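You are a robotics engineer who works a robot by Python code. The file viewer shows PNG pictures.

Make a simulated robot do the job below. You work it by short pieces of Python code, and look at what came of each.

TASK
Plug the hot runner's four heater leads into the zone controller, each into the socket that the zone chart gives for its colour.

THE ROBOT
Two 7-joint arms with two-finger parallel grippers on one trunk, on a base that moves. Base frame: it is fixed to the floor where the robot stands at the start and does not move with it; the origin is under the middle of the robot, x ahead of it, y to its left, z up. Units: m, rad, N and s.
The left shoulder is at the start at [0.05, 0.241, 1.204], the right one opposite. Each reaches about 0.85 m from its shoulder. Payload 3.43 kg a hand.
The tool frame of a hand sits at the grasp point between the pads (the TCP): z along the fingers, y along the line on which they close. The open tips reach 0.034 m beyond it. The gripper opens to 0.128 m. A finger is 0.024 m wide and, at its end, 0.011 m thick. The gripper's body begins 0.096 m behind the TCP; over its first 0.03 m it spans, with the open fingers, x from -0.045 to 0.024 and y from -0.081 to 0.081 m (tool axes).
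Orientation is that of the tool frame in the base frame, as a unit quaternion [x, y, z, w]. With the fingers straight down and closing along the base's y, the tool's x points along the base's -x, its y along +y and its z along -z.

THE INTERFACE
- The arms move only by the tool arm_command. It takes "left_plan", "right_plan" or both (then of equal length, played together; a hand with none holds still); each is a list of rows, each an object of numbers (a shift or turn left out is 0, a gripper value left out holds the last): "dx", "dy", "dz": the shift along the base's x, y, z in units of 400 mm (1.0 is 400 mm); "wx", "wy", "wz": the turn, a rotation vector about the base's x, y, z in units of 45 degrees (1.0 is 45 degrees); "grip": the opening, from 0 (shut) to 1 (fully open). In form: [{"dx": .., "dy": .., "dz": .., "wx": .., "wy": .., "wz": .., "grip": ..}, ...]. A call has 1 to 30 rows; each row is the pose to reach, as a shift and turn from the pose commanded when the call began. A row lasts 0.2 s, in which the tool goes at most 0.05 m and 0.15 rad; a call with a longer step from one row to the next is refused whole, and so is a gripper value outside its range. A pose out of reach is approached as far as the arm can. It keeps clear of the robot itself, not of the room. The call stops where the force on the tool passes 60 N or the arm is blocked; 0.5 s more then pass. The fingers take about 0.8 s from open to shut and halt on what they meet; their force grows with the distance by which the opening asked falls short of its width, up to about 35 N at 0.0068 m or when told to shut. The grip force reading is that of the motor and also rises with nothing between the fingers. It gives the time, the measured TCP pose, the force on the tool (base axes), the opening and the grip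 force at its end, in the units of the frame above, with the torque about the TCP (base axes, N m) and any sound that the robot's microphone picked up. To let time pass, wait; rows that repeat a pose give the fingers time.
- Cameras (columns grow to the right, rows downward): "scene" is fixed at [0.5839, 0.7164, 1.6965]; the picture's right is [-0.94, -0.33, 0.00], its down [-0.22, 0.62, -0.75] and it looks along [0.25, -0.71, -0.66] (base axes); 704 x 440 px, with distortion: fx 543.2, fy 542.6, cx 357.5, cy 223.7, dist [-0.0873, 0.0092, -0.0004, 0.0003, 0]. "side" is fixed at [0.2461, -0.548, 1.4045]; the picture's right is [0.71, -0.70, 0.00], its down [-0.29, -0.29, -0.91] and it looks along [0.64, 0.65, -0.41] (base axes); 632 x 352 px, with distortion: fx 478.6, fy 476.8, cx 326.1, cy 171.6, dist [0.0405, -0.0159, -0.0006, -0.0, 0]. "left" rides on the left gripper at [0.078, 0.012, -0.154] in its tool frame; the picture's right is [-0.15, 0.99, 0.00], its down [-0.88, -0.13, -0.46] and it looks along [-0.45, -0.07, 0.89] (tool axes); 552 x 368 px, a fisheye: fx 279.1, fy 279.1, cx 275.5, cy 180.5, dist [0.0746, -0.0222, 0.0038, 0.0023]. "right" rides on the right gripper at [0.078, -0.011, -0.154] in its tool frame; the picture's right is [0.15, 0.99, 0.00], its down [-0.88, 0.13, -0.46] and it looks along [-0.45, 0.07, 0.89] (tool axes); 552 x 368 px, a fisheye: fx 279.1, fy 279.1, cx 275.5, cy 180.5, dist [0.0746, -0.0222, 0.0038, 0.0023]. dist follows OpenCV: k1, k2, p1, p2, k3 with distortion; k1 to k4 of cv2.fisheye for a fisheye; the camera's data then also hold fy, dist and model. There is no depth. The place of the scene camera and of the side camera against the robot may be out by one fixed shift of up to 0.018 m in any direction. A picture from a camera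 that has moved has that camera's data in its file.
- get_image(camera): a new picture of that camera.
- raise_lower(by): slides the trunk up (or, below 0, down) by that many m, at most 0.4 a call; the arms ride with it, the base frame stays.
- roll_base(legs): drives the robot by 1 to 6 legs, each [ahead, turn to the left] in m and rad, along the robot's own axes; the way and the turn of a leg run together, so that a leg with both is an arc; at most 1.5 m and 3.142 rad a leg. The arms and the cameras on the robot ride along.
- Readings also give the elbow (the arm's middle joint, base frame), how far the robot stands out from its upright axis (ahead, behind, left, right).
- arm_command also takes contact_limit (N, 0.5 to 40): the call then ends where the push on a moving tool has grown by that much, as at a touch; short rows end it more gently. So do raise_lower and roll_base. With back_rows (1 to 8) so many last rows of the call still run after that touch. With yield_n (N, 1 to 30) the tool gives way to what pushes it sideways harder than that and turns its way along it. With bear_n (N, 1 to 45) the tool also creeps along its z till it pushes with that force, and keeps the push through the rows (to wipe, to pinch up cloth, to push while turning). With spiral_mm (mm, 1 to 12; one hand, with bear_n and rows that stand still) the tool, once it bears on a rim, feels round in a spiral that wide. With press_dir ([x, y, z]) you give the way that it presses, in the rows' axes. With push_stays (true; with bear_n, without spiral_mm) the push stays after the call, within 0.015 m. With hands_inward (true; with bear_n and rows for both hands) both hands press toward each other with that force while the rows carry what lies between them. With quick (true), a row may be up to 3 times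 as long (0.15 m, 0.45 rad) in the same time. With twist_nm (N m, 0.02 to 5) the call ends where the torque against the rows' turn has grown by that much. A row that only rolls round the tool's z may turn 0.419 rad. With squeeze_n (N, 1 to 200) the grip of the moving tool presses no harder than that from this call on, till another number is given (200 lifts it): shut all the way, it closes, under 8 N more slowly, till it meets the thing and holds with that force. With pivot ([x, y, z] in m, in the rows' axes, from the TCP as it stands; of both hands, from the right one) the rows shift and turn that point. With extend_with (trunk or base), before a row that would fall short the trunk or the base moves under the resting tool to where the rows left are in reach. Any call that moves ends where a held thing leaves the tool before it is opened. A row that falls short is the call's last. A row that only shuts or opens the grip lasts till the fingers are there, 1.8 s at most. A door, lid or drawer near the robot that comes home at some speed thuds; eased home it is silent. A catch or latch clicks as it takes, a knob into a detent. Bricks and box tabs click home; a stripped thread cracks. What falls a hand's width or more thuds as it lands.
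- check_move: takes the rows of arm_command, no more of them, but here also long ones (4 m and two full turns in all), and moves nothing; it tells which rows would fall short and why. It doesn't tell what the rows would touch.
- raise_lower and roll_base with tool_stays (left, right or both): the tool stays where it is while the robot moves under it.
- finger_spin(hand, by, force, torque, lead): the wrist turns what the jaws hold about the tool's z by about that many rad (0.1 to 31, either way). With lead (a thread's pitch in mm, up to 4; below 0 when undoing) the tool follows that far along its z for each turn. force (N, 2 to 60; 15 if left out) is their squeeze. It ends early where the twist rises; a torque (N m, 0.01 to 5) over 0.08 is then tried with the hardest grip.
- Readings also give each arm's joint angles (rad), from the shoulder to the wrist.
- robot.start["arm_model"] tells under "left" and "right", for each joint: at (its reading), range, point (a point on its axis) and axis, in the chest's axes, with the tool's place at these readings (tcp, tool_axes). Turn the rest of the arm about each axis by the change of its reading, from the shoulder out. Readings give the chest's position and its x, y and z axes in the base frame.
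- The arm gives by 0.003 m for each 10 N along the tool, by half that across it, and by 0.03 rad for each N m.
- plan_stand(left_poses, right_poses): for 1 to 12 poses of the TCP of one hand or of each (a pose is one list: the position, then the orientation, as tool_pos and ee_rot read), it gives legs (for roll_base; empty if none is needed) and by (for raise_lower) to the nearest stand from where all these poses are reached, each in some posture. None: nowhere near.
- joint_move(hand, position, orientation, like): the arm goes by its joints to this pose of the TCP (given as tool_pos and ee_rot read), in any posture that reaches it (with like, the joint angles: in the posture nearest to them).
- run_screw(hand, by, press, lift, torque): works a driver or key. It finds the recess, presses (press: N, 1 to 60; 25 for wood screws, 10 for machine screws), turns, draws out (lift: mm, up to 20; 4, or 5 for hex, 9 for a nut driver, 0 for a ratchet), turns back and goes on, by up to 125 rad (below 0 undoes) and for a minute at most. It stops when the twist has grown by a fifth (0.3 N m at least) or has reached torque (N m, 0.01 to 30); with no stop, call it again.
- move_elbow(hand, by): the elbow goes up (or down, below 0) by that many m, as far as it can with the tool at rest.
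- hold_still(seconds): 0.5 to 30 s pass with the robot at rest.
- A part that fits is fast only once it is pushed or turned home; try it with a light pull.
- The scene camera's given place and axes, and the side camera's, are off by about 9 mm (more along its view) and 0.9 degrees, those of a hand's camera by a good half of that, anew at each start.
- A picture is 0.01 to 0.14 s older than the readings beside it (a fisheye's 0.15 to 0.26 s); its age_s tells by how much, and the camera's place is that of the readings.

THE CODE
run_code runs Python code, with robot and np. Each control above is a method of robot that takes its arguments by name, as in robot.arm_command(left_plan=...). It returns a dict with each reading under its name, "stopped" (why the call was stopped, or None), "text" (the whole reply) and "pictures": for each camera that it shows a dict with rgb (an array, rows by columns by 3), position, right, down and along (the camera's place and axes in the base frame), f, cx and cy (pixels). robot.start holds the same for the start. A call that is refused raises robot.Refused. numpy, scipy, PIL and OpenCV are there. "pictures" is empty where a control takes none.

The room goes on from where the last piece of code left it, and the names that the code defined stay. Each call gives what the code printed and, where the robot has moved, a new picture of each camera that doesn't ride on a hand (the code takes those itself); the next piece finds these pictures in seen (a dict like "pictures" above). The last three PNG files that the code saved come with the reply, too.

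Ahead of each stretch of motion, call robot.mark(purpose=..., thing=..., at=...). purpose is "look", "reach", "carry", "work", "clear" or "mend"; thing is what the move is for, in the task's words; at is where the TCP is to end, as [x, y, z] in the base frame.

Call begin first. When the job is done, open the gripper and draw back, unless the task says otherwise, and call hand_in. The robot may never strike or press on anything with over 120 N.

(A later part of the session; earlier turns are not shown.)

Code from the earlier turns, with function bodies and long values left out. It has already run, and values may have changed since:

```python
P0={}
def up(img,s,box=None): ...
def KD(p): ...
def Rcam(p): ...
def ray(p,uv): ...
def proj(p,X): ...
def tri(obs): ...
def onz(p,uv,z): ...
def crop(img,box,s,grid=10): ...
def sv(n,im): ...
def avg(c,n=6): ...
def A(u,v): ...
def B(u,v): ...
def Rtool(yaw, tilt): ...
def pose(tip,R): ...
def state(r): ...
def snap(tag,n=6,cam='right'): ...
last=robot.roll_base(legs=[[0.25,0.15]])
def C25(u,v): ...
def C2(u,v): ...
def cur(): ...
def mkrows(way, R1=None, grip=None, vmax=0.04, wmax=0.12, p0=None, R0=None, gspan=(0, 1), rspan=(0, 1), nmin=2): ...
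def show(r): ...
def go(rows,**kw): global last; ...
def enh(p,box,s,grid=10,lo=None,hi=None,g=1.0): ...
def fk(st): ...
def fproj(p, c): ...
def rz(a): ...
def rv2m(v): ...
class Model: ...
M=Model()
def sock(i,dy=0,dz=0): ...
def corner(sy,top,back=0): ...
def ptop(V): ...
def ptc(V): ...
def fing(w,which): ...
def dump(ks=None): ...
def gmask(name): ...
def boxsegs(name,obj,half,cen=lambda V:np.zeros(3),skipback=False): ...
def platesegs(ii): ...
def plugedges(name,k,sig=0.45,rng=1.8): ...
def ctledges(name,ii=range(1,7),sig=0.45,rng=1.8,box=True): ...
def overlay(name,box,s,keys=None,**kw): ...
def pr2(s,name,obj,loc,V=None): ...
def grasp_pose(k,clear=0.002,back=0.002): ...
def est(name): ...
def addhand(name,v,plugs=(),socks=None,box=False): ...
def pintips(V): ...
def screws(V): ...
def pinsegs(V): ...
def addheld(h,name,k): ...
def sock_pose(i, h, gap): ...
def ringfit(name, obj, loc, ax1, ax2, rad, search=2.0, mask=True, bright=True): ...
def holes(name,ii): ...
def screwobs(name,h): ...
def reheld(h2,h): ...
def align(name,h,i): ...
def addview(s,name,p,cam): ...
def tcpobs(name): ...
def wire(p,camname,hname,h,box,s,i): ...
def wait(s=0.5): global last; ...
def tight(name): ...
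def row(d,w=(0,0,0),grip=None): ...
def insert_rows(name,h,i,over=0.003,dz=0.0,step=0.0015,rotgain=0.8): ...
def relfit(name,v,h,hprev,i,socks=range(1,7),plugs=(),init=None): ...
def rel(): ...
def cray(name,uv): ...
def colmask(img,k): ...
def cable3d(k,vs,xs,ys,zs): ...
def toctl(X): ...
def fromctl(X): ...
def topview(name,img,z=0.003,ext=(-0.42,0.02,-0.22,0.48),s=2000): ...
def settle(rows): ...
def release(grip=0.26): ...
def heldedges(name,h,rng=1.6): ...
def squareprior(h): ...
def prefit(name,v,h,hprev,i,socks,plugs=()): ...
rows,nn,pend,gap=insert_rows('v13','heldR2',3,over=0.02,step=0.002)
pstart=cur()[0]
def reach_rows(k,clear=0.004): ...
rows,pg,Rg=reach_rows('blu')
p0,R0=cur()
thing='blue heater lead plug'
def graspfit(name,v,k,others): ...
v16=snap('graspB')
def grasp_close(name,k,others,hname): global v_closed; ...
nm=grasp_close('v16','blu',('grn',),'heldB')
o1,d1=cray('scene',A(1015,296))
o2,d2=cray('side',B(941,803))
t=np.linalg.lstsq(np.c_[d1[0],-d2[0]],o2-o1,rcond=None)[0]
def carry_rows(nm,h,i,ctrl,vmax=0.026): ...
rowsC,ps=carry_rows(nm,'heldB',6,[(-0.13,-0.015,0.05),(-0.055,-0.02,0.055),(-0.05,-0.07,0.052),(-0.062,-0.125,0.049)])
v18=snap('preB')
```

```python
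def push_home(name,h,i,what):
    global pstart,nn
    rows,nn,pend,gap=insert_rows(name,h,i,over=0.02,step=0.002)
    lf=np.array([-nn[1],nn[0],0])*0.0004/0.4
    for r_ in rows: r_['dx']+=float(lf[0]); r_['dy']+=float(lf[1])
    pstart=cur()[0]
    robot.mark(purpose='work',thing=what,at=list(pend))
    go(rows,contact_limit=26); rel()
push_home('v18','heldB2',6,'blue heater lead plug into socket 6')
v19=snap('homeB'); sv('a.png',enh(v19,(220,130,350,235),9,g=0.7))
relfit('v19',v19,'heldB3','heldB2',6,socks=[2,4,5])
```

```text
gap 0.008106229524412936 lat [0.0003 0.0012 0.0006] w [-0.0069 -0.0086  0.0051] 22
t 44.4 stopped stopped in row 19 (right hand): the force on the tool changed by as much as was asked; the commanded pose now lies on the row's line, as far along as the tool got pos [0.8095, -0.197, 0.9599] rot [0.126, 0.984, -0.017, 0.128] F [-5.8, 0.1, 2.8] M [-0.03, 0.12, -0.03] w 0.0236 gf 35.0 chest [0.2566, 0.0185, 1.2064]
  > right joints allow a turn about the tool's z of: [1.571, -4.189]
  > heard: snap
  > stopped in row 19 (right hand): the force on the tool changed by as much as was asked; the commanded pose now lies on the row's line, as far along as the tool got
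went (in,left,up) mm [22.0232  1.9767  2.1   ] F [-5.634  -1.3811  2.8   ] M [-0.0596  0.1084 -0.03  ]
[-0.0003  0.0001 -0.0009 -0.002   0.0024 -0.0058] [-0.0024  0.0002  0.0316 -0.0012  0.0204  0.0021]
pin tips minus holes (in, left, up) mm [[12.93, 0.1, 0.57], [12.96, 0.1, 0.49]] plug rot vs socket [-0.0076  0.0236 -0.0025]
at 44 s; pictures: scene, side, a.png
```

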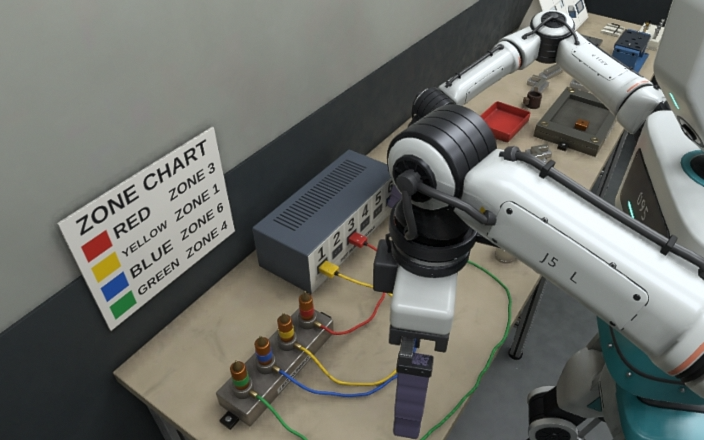

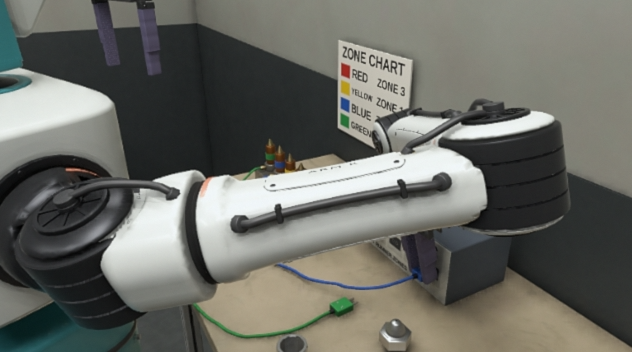

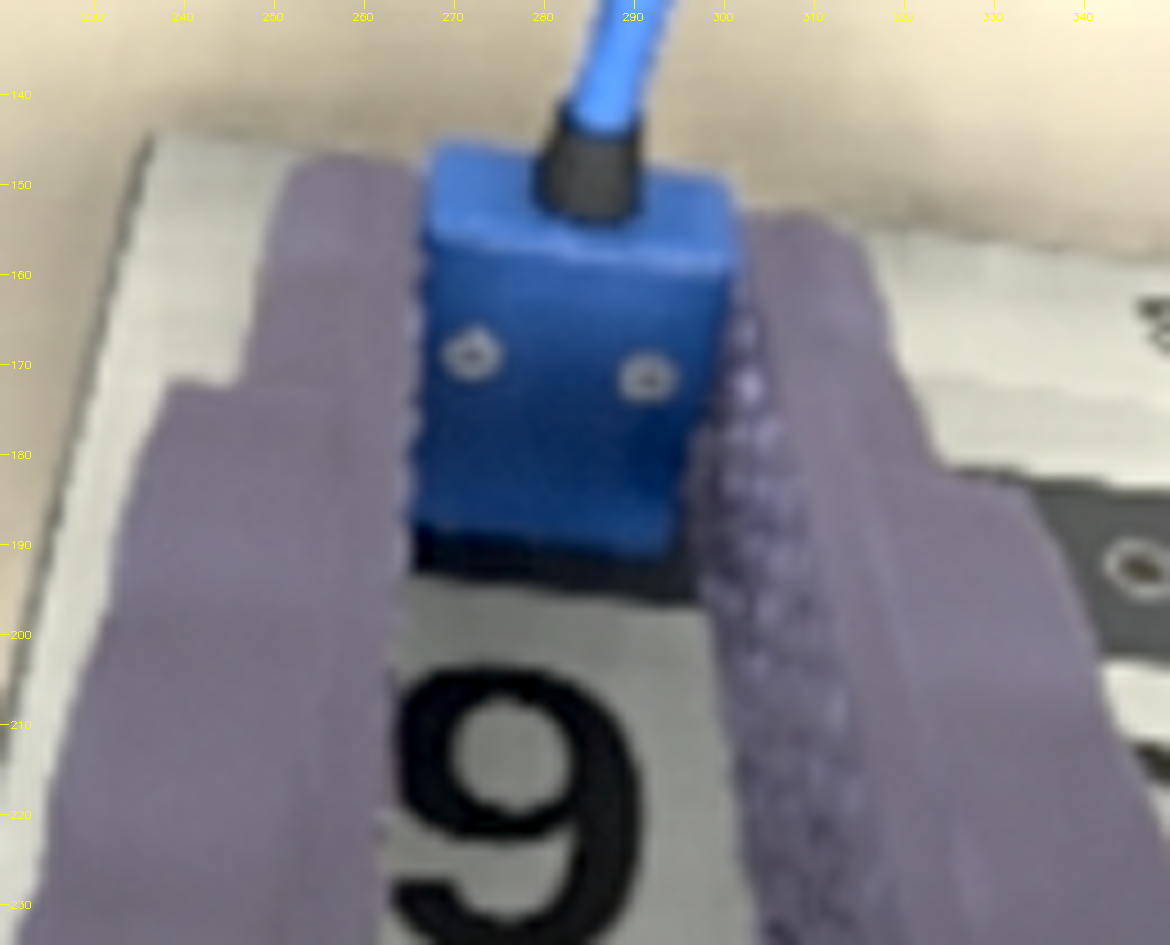

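```python
robot.mark(purpose='work',thing='blue heater lead plug, light pull check',at=list(cur()[0]))
go([row(-nn*0.00125*k) for k in range(1,5)],contact_limit=11); rel()
v20=snap('pullB'); sv('a.png',np.hstack([enh(v19,(245,135,320,225),8,g=0.7),enh(v20,(245,135,320,225),8,g=0.7)]))
relfit('v20',v20,'heldB4','heldB3',6,socks=[2,4,5])
L20=snap('x',cam='left'); S20=snap('x',cam='side'); sv('b.png',topview('L9',L20['rgb']))
G=cable3d('blu',[('side',S20['rgb']),('v20',v20['rgb'])],np.arange(0.64,0.82,0.0015),np.arange(-0.22,0.0,0.0015),np.arange(0.88,0.94,0.0015))
G2=cable3d('blu',[('side',S20['rgb']),('L9',L20['rgb'])],np.arange(0.64,0.82,0.002),np.arange(-0.22,0.0,0.002),np.arange(0.88,0.94,0.002))
x,y,a=M.v['grn']
for GG in(G,G2):
    Gl=(GG-[x,y,M.v['zt'][0]])@rz(a)
    for s in np.arange(-0.04,0.08,0.01):
        q=Gl[abs(Gl[:,1]-s)<0.002]
        if len(q): print(round(s,3),q.mean(0),q.std(0))
    print()
```

```text
t 45.4 stopped None pos [0.8086, -0.1965, 0.9594] rot [0.127, 0.982, -0.018, 0.137] F [3.6, -3.1, -1.0] M [-0.02, 0.06, -0.02] w 0.0236 gf 35.2 chest [0.2558, 0.018, 1.2063]
  > right joints allow a turn about the tool's z of: [1.571, -4.363]
went (in,left,up) mm [21.0255  2.2309  1.6   ] F [ 4.2711 -2.0804 -1.    ] M [-0.0346  0.0529 -0.02  ]
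[ 0.0008  0.0006  0.0003 -0.0019  0.0058 -0.0068] [-0.0025  0.0002  0.0316 -0.0017  0.0261  0.0024]
pin tips minus holes (in, left, up) mm [[12.88, 0.05, 0.59], [12.9, 0.05, 0.51]] plug rot vs socket [-0.007   0.0144 -0.0025]
-0.04 [ 0.114  -0.0403  0.0463] [0.0188 0.0012 0.0047]
-0.03 [ 0.058  -0.0294  0.0377] [0.003  0.001  0.0014]
-0.02 [ 0.0507 -0.0211  0.0335] [0.0011 0.0006 0.0007]
-0.01 [ 0.0382 -0.01    0.0305] [0.0028 0.0011 0.0014]
0.0 [ 0.031  -0.0004  0.0275] [0.0015 0.0008 0.0012]
0.01 [0.0244 0.01   0.0257] [0.0016 0.0013 0.0012]
0.02 [0.0191 0.0199 0.024 ] [0.0017 0.0012 0.0016]
0.03 [0.0165 0.0299 0.0224] [0.0016 0.0012 0.0015]
0.04 [0.0144 0.0396 0.0193] [0.0009 0.0012 0.0011]
0.06 [0.001  0.0607 0.0163] [0. 0. 0.]
0.07 [-0.0014  0.0698  0.0129] [0.0008 0.0012 0.0012]

-0.04 [ 0.1155 -0.0417  0.0546] [0.0008 0.0001 0.002 ]
at 45 s; pictures: scene, side, a.png, b.png
```

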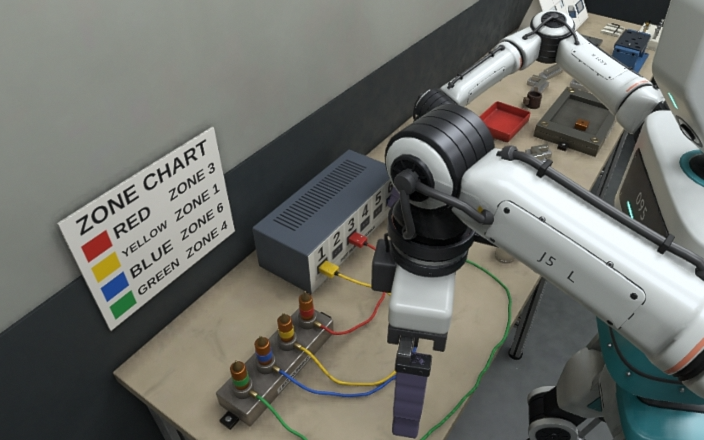

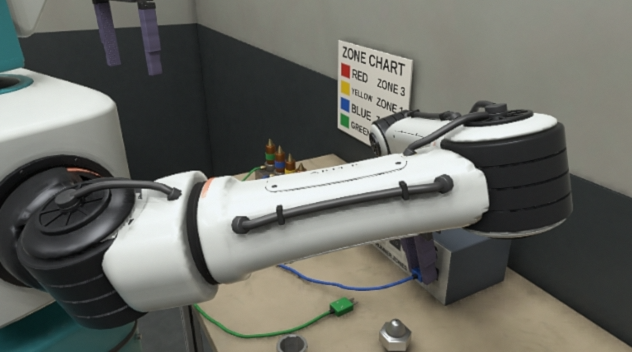

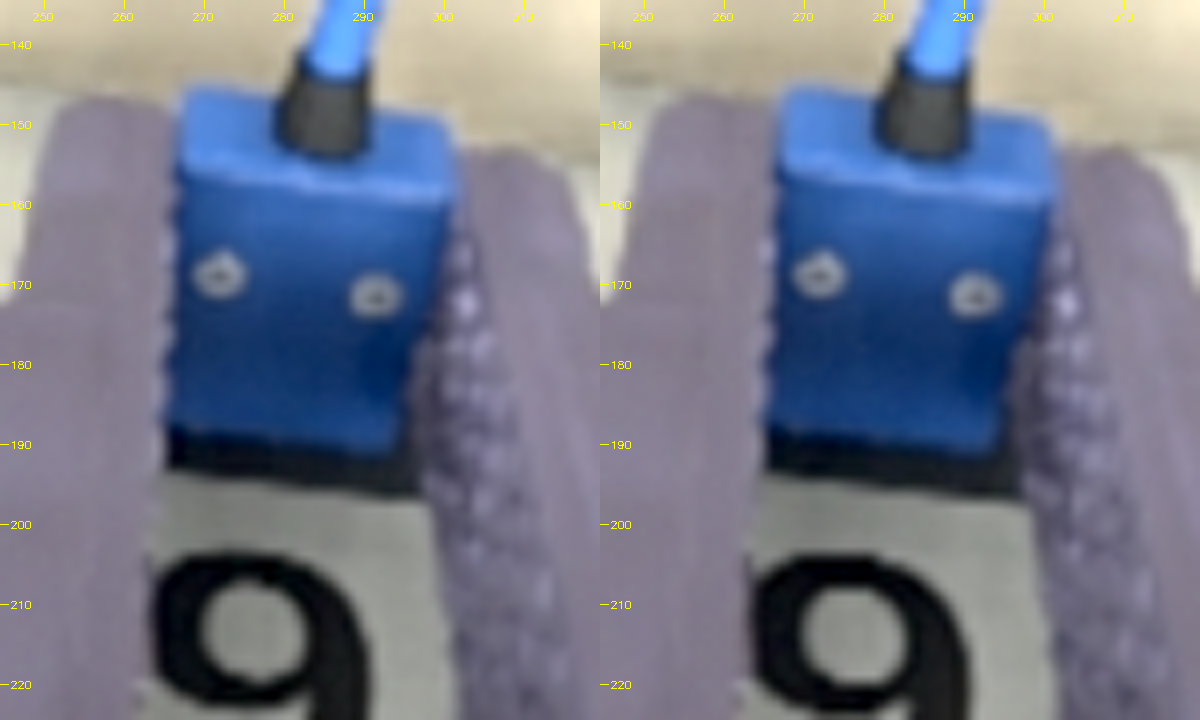

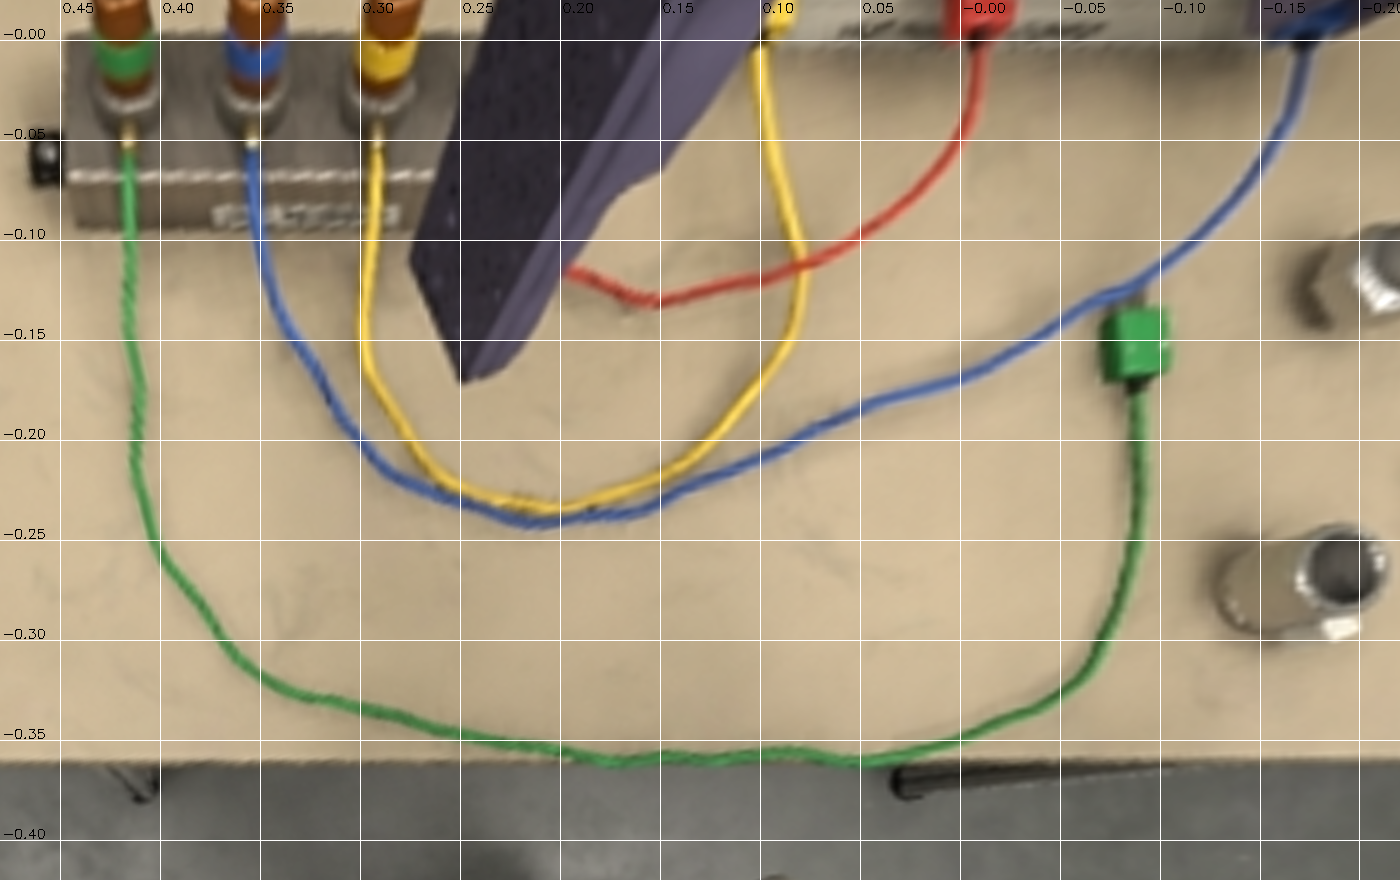

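```python
thing='blue heater lead plug'
release(0.27)
pg,Rg=grasp_pose('grn',0.004,back=0.002); p0,R0=cur(); z0=R0.as_matrix()[:,2]
a=M.v['grn'][2]; fw=np.array([np.cos(a),np.sin(a),0])
rows=settle(mkrows([p0-z0*0.055,pg+[0,0,0.10]-0.03*fw,pg+[0,0,0.055]-0.018*fw,pg],Rg,vmax=0.026,rspan=(0.2,0.8)))
for r_ in rows:
    q=p0+0.4*np.array([r_['dx'],r_['dy'],r_['dz']])+0.034*z0; print(toctl(q),(q-np.r_[M.v['grn'][:2],M.v['zt'][0]])@rz(a))
print(robot.check_move(right_plan=rows)['text'])
thing='green heater lead plug'
robot.mark(purpose='reach',thing=thing,at=list(pg))
go(rows); print(last['right_joint angles'])
v21=snap('graspG'); graspfit('v21',v21,'grn',())
sv('a.png',up(v21['rgb'],2.5))
```

```text
t 46.6 stopped None pos [0.8087, -0.1964, 0.9596] rot [0.127, 0.982, -0.018, 0.136] F [0.5, 1.0, -0.2] M [-0.01, 0.03, -0.02] w 0.035 gf 0.1 chest [0.2555, 0.019, 1.2061]
  > right joints allow a turn about the tool's z of: [1.571, -4.363]
[[-0.02   -0.1245  0.0498]] [ 0.1302 -0.0497  0.0498]
[[-0.0246 -0.1239  0.0577]] [ 0.1256 -0.0487  0.0577]
[[-0.0348 -0.1221  0.0673]] [ 0.1156 -0.0461  0.0673]
[[-0.0503 -0.1189  0.0761]] [ 0.1004 -0.0418  0.0761]
[[-0.0698 -0.1147  0.0828]] [ 0.0813 -0.0359  0.0828]
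[[-0.0919 -0.1096  0.0867]] [ 0.0597 -0.0291  0.0867]
[[-0.1152 -0.1039  0.0869]] [ 0.0369 -0.0215  0.0869]
[[-0.1379 -0.0979  0.0822]] [ 0.0148 -0.0137  0.0822]
[[-0.1562 -0.0922  0.0698]] [-0.0031 -0.0067  0.0698]
[[-0.1637 -0.0886  0.0508]] [-0.0102 -0.0024  0.0508]
[[-0.1624 -0.0871  0.0329]] [-0.0088 -0.0011  0.0329]
[[-0.159  -0.0866  0.0192]] [-0.0054 -0.0008  0.0192]
[[-0.1562 -0.0863  0.0104]] [-0.0026 -0.0008  0.0104]
[[-0.1552 -0.0862  0.0072]] [-0.0016 -0.0008  0.0072]
[[-0.1552 -0.0862  0.0072]] [-0.0016 -0.0008  0.0072]
every row is in reach
t 49.7 stopped None pos [0.6855, -0.1219, 0.919] rot [0.089, 0.988, -0.009, 0.129] F [0.1, 0.5, -1.1] M [0.0, 0.02, -0.01] w 0.035 gf 0.1 chest [0.2555, 0.019, 1.2063]
  > right joints allow a turn about the tool's z of: [1.222, -4.887]
[1.836, 0.81, -2.091, 2.215, 1.251, -1.241, 1.785]
e v21 grn 40 med 0.25 rms 0.52 | s v21 grn0 2 med 0.03 rms 0.04 | s v21 grn1 2 med 0.54 rms 0.54 | 
tip in plug frame [-0.0044  0.0018  0.0057] est-read [-0.0008 -0.0007 -0.0002] rot err [ 0.0052  0.0033 -0.    ]
at 50 s; pictures: scene, side, a.png
```

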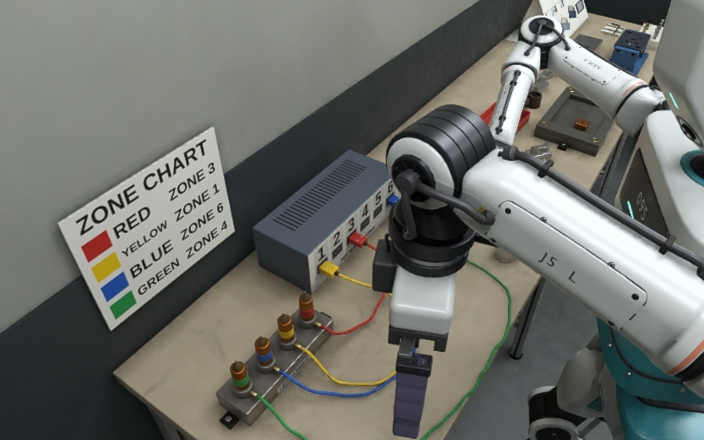

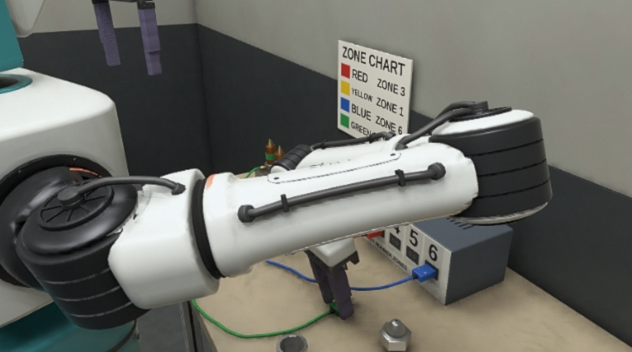

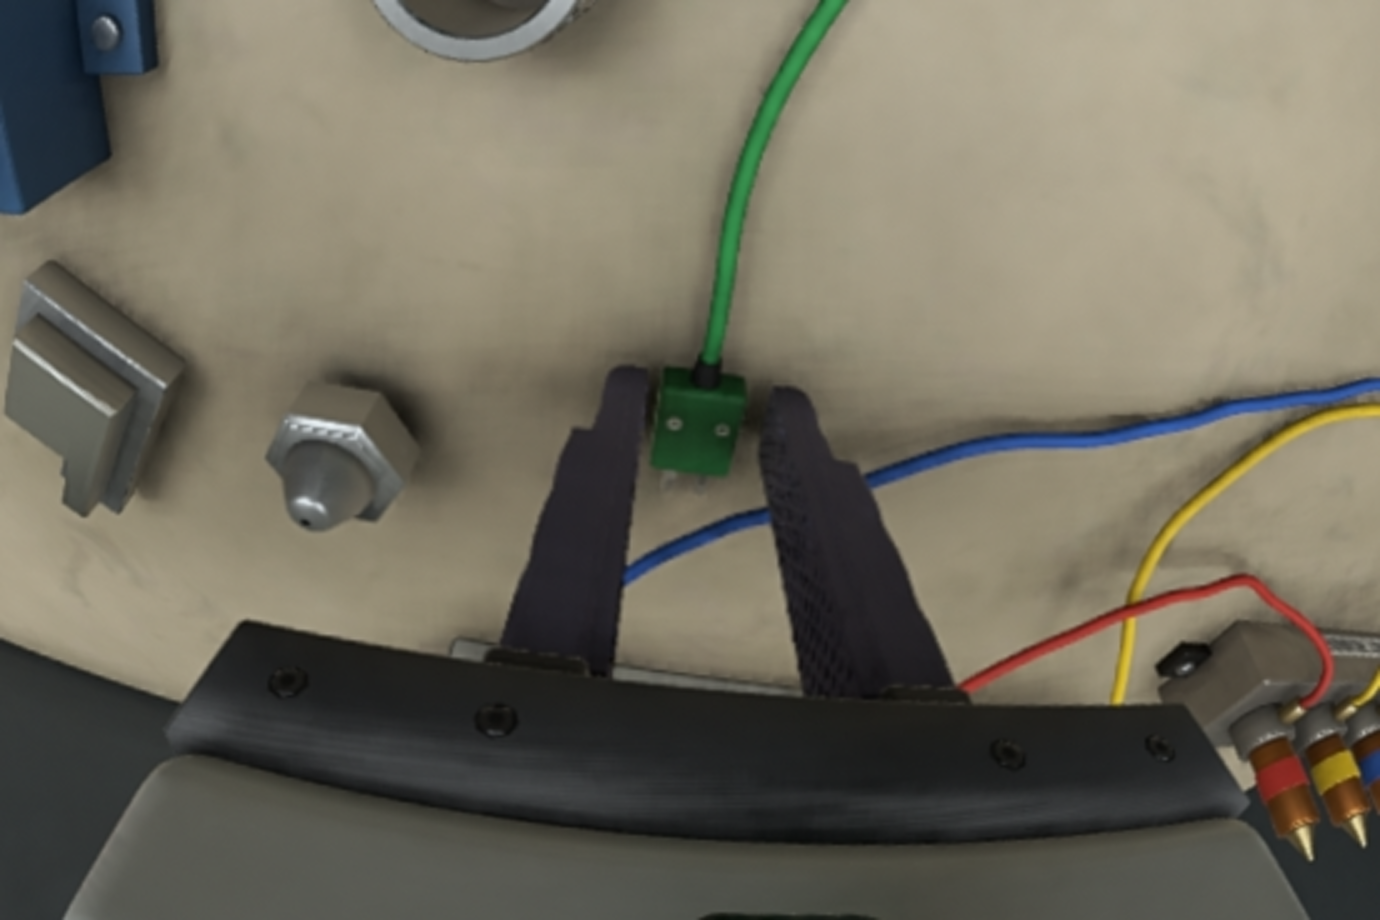

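```python
nm=grasp_close('v21','grn',(),'heldG')
rowsC,ps=carry_rows(nm,'heldG',4,[(-0.178,-0.087,0.018),(-0.185,-0.085,0.07),(-0.13,-0.055,0.072),(-0.08,-0.025,0.05)])
```

```text
tip in plug frame [-0.0044  0.0018  0.0057] est-read [-0.0008 -0.0007 -0.0002]
[ 0.0019 -0.0021 -0.0007] [-0.005  -0.0036 -0.0002]
t 50.7 stopped None pos [0.6873, -0.1242, 0.9192] rot [0.088, 0.988, -0.013, 0.13] F [-0.6, 0.4, 0.5] M [0.0, -0.01, -0.02] w 0.0237 gf 34.9 chest [0.2555, 0.019, 1.2063]
  > right joints allow a turn about the tool's z of: [1.222, -4.887]
heldG [-0.0016 -0.      0.0346  0.0008 -0.002   0.0004] [0.0003 0.0002 0.0006 0.0056 0.0069 0.0056]
n_v21c [ 0.0003 -0.      0.0002  0.0001 -0.0002 -0.0013] [0.0007 0.0008 0.0006 0.0023 0.002  0.0024]
e v21c box 2 med 1.05 rms 1.20 | e v21c heldG 15 med 0.24 rms 0.32 | s v21c heldG0 2 med 0.22 rms 0.29 | s v21c heldG1 2 med 0.04 rms 0.05 | 
[[-0.1574 -0.0852  0.008 ]]
[[-0.165  -0.0852  0.0172]]
[[-0.1683 -0.0821  0.0343]]
[[-0.1577 -0.0728  0.0508]]
[[-0.1377 -0.0606  0.0582]]
[[-0.1151 -0.0486  0.0589]]
[[-0.0927 -0.0384  0.0563]]
[[-0.0722 -0.0306  0.0527]]
[[-0.055  -0.0261  0.0497]]
[[-0.0432 -0.0244  0.0482]]
[[-0.0388 -0.0242  0.0479]]
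[[-0.0388 -0.0242  0.0479]]
every row is in reach
at 51 s; pictures: scene, side, b.png
```

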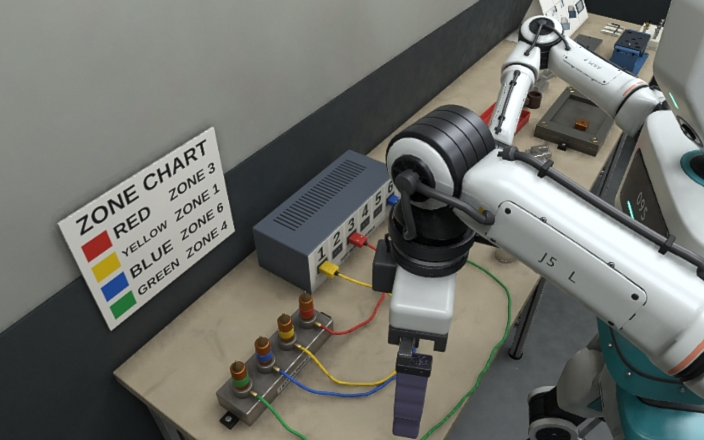

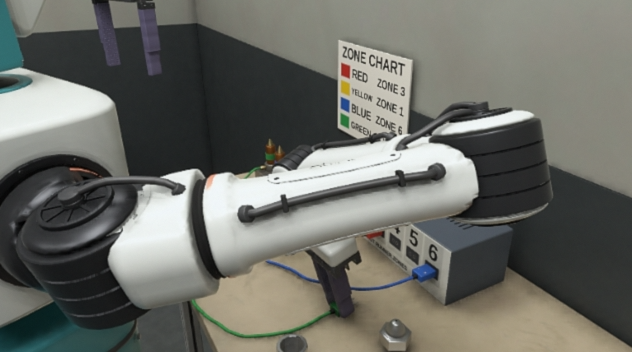

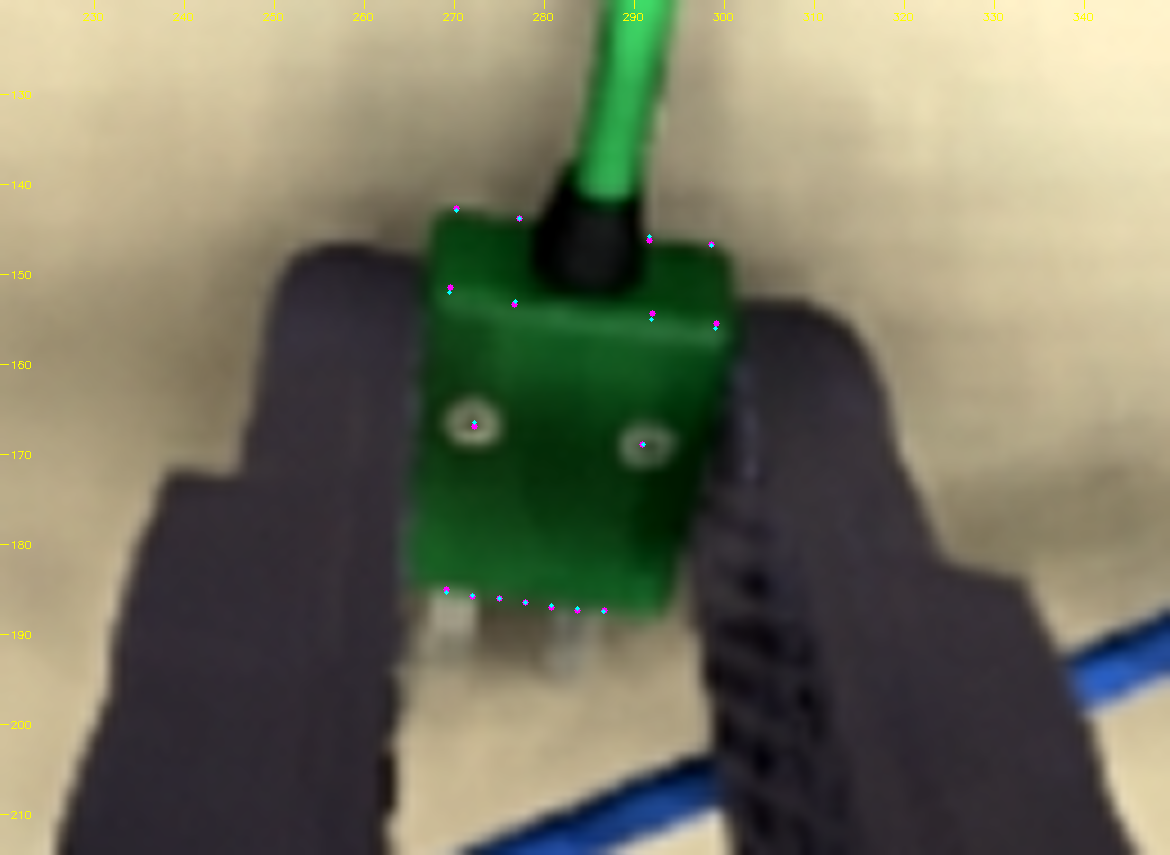

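```python
robot.mark(purpose='carry',thing='green heater lead plug to socket 4',at=list(ps))
go(rowsC)
v23=snap('preG')
prefit('v23',v23,'heldG2','heldG',4,[2,4,5]); M.report('v23')
sv('a.png',up(v23['rgb'],2.5)); sv('b.png',overlay('v23',(220,130,350,235),9,g=0.7))
```

```text
t 53.3 stopped None pos [0.8131, -0.0967, 0.9611] rot [0.127, 0.983, -0.018, 0.129] F [0.0, -0.8, 0.0] M [0.0, 0.02, 0.04] w 0.0237 gf 35.2 chest [0.2555, 0.0184, 1.2069]
  > right joints allow a turn about the tool's z of: [1.396, -4.363]
[-0.0005  0.0003 -0.0013  0.0007  0.0028 -0.0021] [-0.0016  0.0001  0.0346  0.0001  0.0081  0.0011]
pin tips minus holes (in, left, up) mm [[-8.82, -2.44, -0.25], [-8.83, -2.44, -0.28]] plug rot vs socket [-0.0021  0.0084  0.0013]
after joint fit
pin tips minus holes (in, left, up) mm [[-8.79, -2.42, -0.29], [-8.81, -2.42, -0.31]] plug rot vs socket [-0.0021  0.0107  0.0018]
n_v23 [-0.0003  0.0002 -0.0011  0.001   0.0028 -0.0013] [0.0004 0.0005 0.0004 0.0014 0.0018 0.0013]
heldG2 [-0.0016  0.0001  0.0344 -0.0002  0.0104  0.0015] [0.0005 0.0002 0.0011 0.0078 0.0108 0.0076]
est-read [-0.8152 -0.2334 -0.0014]
e v23 box 46 med 0.30 rms 0.56 | e v23 plates 38 med 0.19 rms 0.22 | h v23 2R 2 med 0.18 rms 0.19 | h v23 2L 2 med 0.18 rms 0.19 | h v23 4R 2 med 0.06 rms 0.07 | h v23 4L 2 med 0.01 rms 0.01 | h v23 5R 2 med 0.10 rms 0.10 | s v23 heldG20 2 med 0.18 rms 0.25 | s v23 heldG21 2 med 0.06 rms 0.08 | e v23 heldG2 15 med 0.11 rms 0.70 |
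at 53 s; pictures: scene, side, a.png, b.png
```

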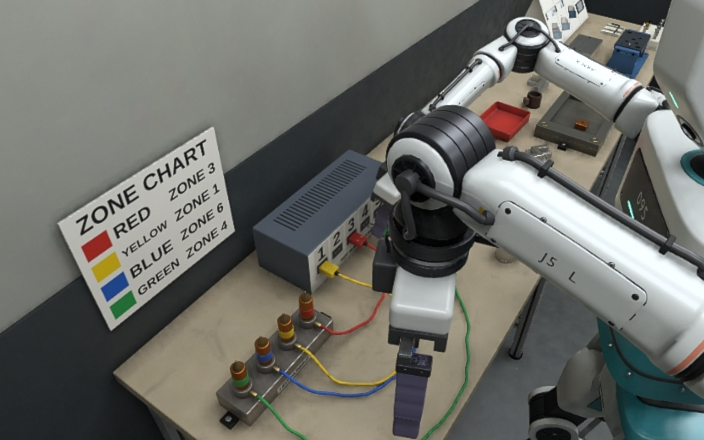

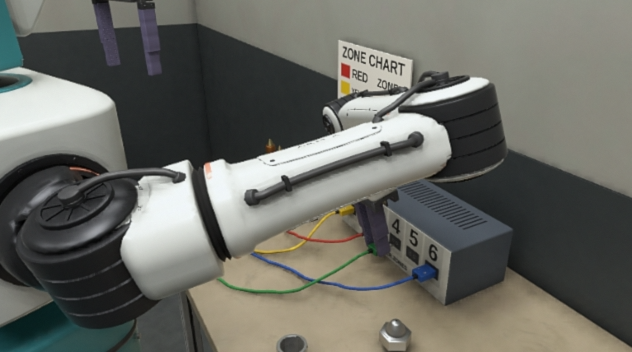

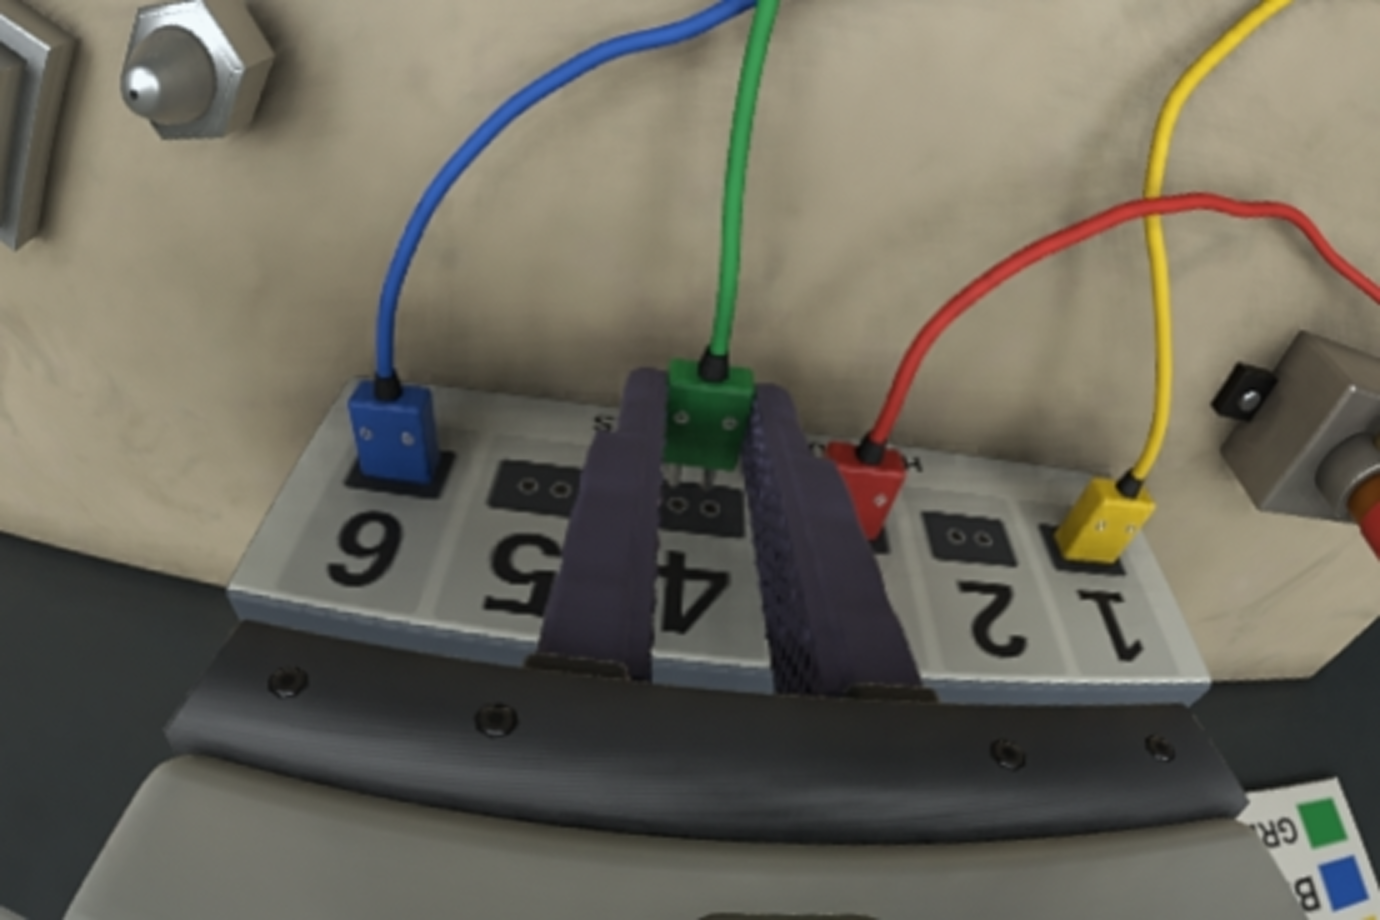

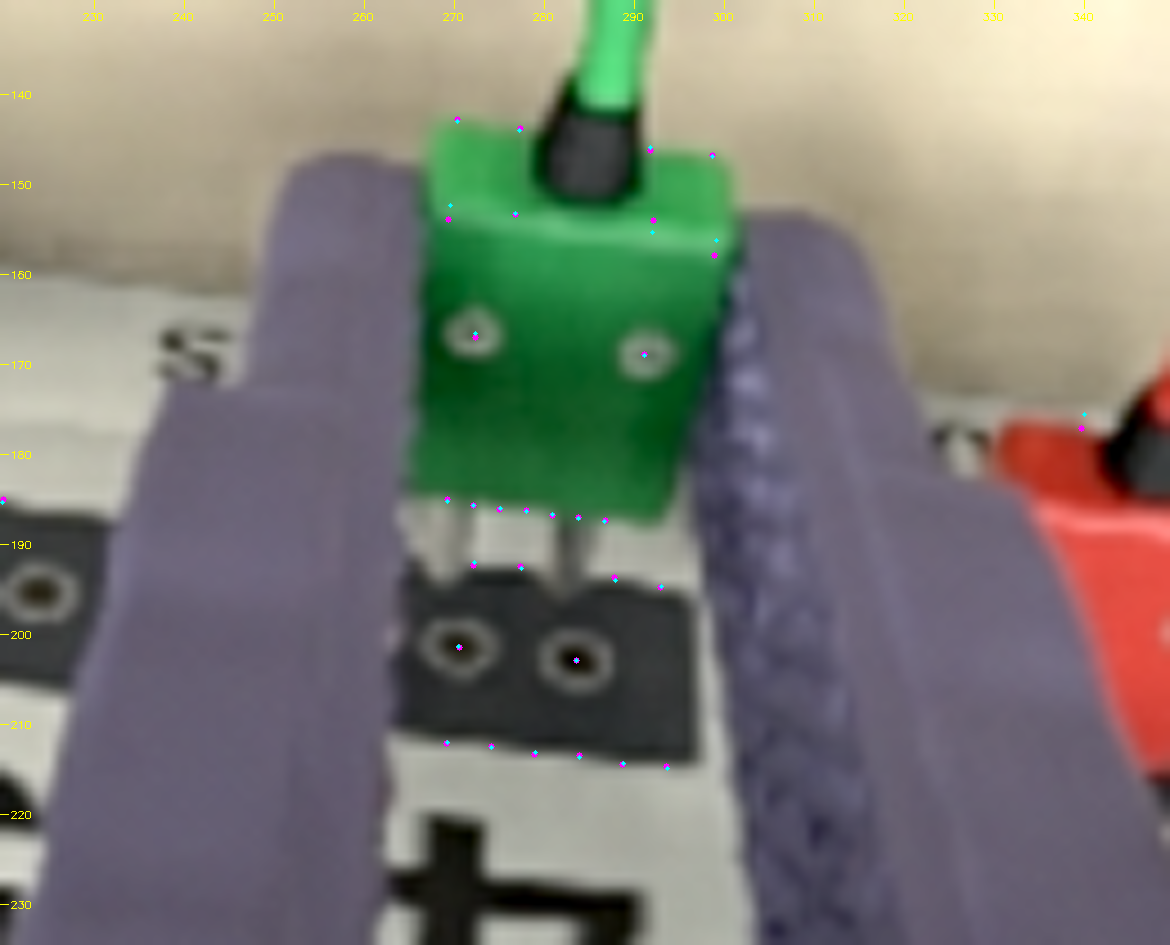

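```python
push_home('v23','heldG2',4,'green heater lead plug into socket 4')
v24=snap('homeG'); sv('a.png',enh(v24,(220,130,370,235),8,g=0.7))
relfit('v24',v24,'heldG3','heldG2',4,socks=[2,5])
```

```text
gap 0.00852115564052504 lat [ 0.0006  0.0023 -0.    ] w [-0.0006 -0.0087 -0.0015] 22
t 57.7 stopped stopped in row 19 (right hand): the force on the tool changed by as much as was asked; the commanded pose now lies on the row's line, as far along as the tool got pos [0.834, -0.0994, 0.9634] rot [0.127, 0.984, -0.019, 0.127] F [-7.1, -0.9, 4.2] M [-0.08, 0.11, -0.03] w 0.0237 gf 34.7 chest [0.2548, 0.018, 1.2072]
  > right joints allow a turn about the tool's z of: [1.571, -4.363]
  > heard: snap
  > stopped in row 19 (right hand): the force on the tool changed by as much as was asked; the commanded pose now lies on the row's line, as far along as the tool got
went (in,left,up) mm [20.9  2.7  2.3] F [-6.6382 -2.6748  4.2   ] M [-0.1053  0.0861 -0.03  ]
[ 0.0001 -0.001  -0.0022  0.0006 -0.0011 -0.0021] [-0.0017  0.0001  0.0344 -0.0005  0.016   0.0019]
pin tips minus holes (in, left, up) mm [[13.99, 0.53, -0.26], [13.98, 0.53, -0.32]] plug rot vs socket [-0.0055  0.0201  0.0012]
at 58 s; pictures: scene, side, a.png
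```

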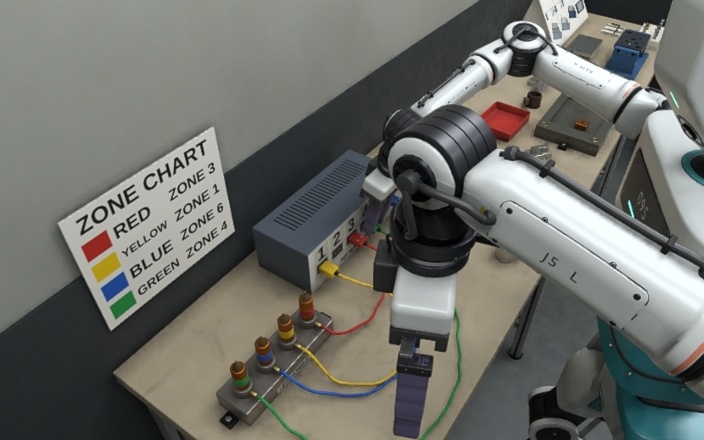

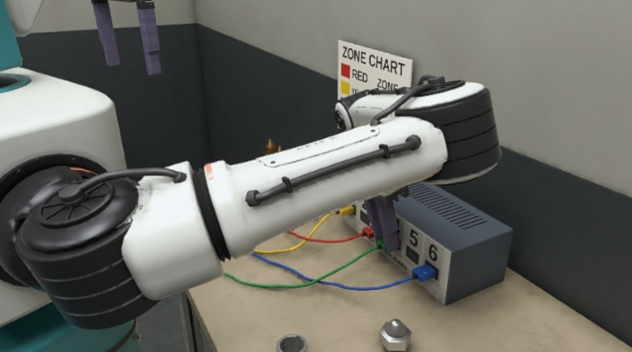

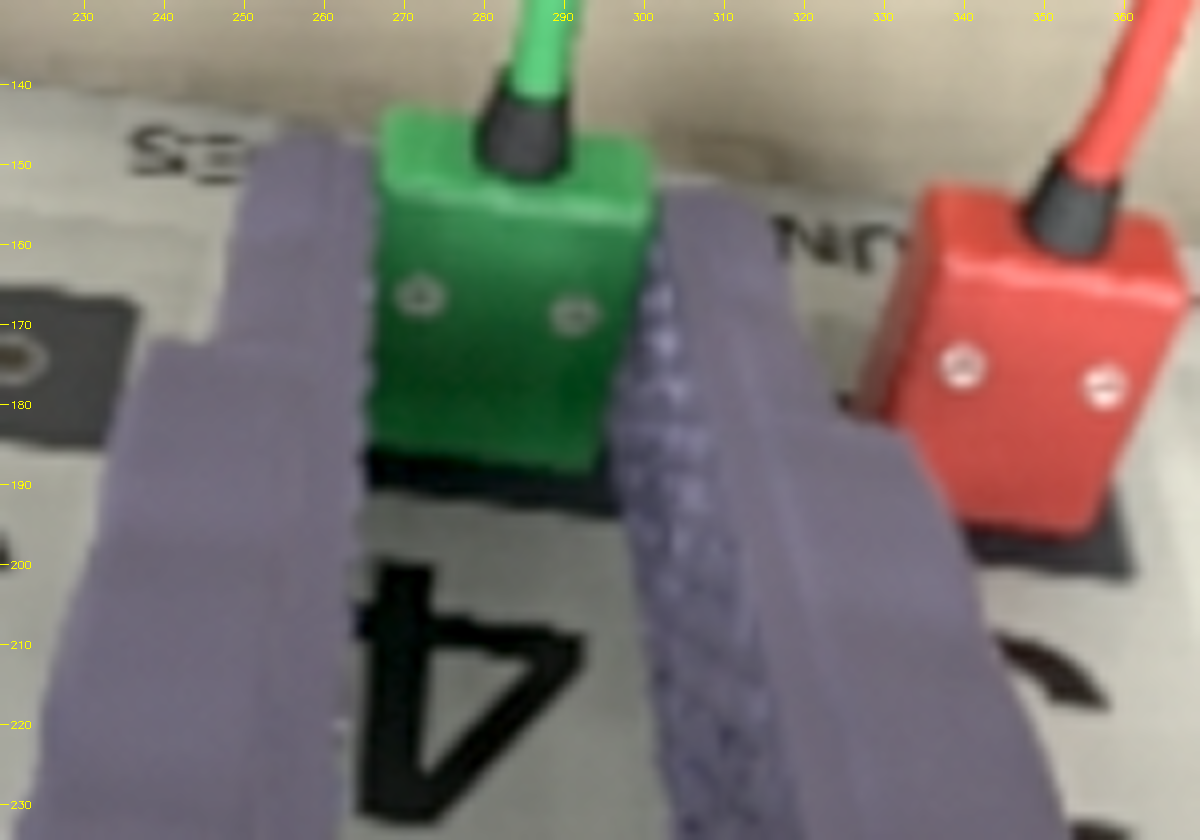

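```python
robot.mark(purpose='work',thing='green heater lead plug, light pull check',at=list(cur()[0]))
go([row(-nn*0.00125*k) for k in range(1,5)],contact_limit=11); rel()
v25=snap('pullG'); sv('a.png',np.hstack([enh(v24,(245,135,320,225),8,g=0.7),enh(v25,(245,135,320,225),8,g=0.7)]))
relfit('v25',v25,'heldG4','heldG3',4,socks=[2,5])
```

```text
t 58.7 stopped None pos [0.8338, -0.0997, 0.9626] rot [0.129, 0.982, -0.017, 0.136] F [2.3, -3.3, 1.7] M [-0.07, -0.03, -0.01] w 0.0237 gf 34.8 chest [0.2559, 0.0181, 1.208]
  > right joints allow a turn about the tool's z of: [1.571, -4.363]
went (in,left,up) mm [20.7828  2.359   1.5   ] F [ 3.0631 -2.6072  1.7   ] M [-0.0601 -0.0468 -0.01  ]
[ 0.0004 -0.0009 -0.0017  0.0029  0.0045 -0.0001] [-0.0017  0.0001  0.0343 -0.0005  0.0236  0.0019]
pin tips minus holes (in, left, up) mm [[14.02, 0.53, -0.34], [14.01, 0.53, -0.33]] plug rot vs socket [0.0014 0.0115 0.0003]
at 59 s; pictures: scene, side, a.png
```

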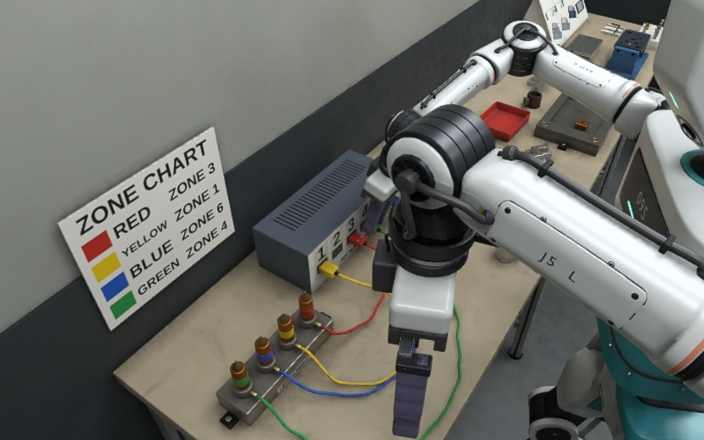

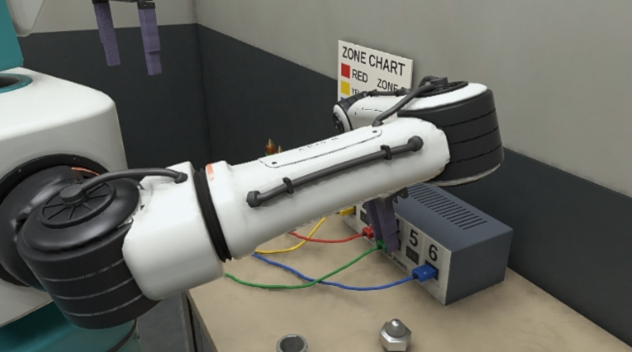

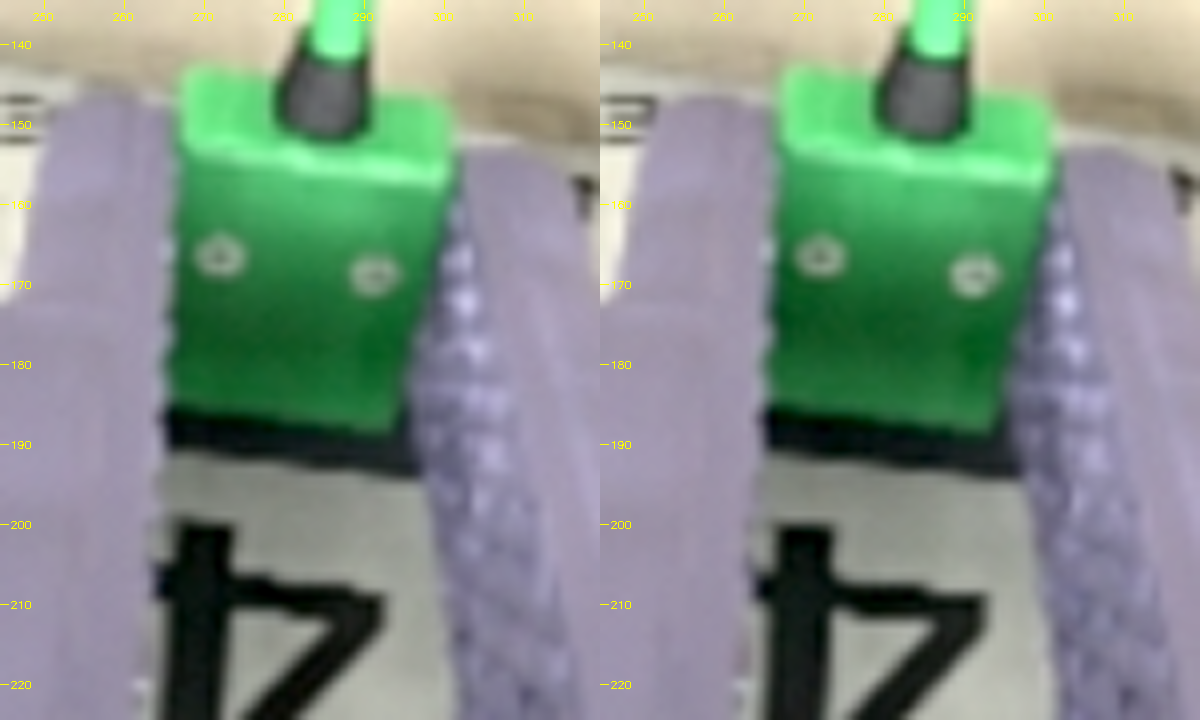

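```python
thing='green heater lead plug'
release(0.27)
p0,R0=cur(); z0=R0.as_matrix()[:,2]; pe=p0-0.09*nn+[0,0,0.15]
rows=settle(mkrows([p0-z0*0.09,pe],None,grip=1.0,vmax=0.035,gspan=(0.45,1.0)))
robot.mark(purpose='clear',thing=thing,at=list(pe))
go(rows)
v26=snap('end'); S26=snap('end',cam='side'); C26=snap('end',cam='scene')
sv('a.png',up(v26['rgb'],2.5)); sv('b.png',up(S26['rgb'],6,(290,160,520,320))); sv('c.png',np.hstack([up(C26['rgb'],5,(290,170,420,300)),up(P0['scene']['rgb'],5,(50,120,240,250))]))
```

```text
t 59.9 stopped None pos [0.8337, -0.0996, 0.9626] rot [0.128, 0.982, -0.018, 0.136] F [0.0, 0.3, 0.6] M [-0.03, 0.04, 0.01] w 0.0348 gf 0.0 chest [0.2557, 0.0184, 1.208]
  > right joints allow a turn about the tool's z of: [1.571, -4.363]
t 61.9 stopped None pos [0.7442, -0.0748, 1.1121] rot [0.129, 0.982, -0.017, 0.136] F [-0.3, 0.1, 0.1] M [-0.02, -0.01, 0.0] w 0.1278 gf 0.1 chest [0.2557, 0.0183, 1.2078]
  > right joints allow a turn about the tool's z of: [1.396, -4.538]
at 62 s; pictures: scene, side, a.png, b.png, c.png
```

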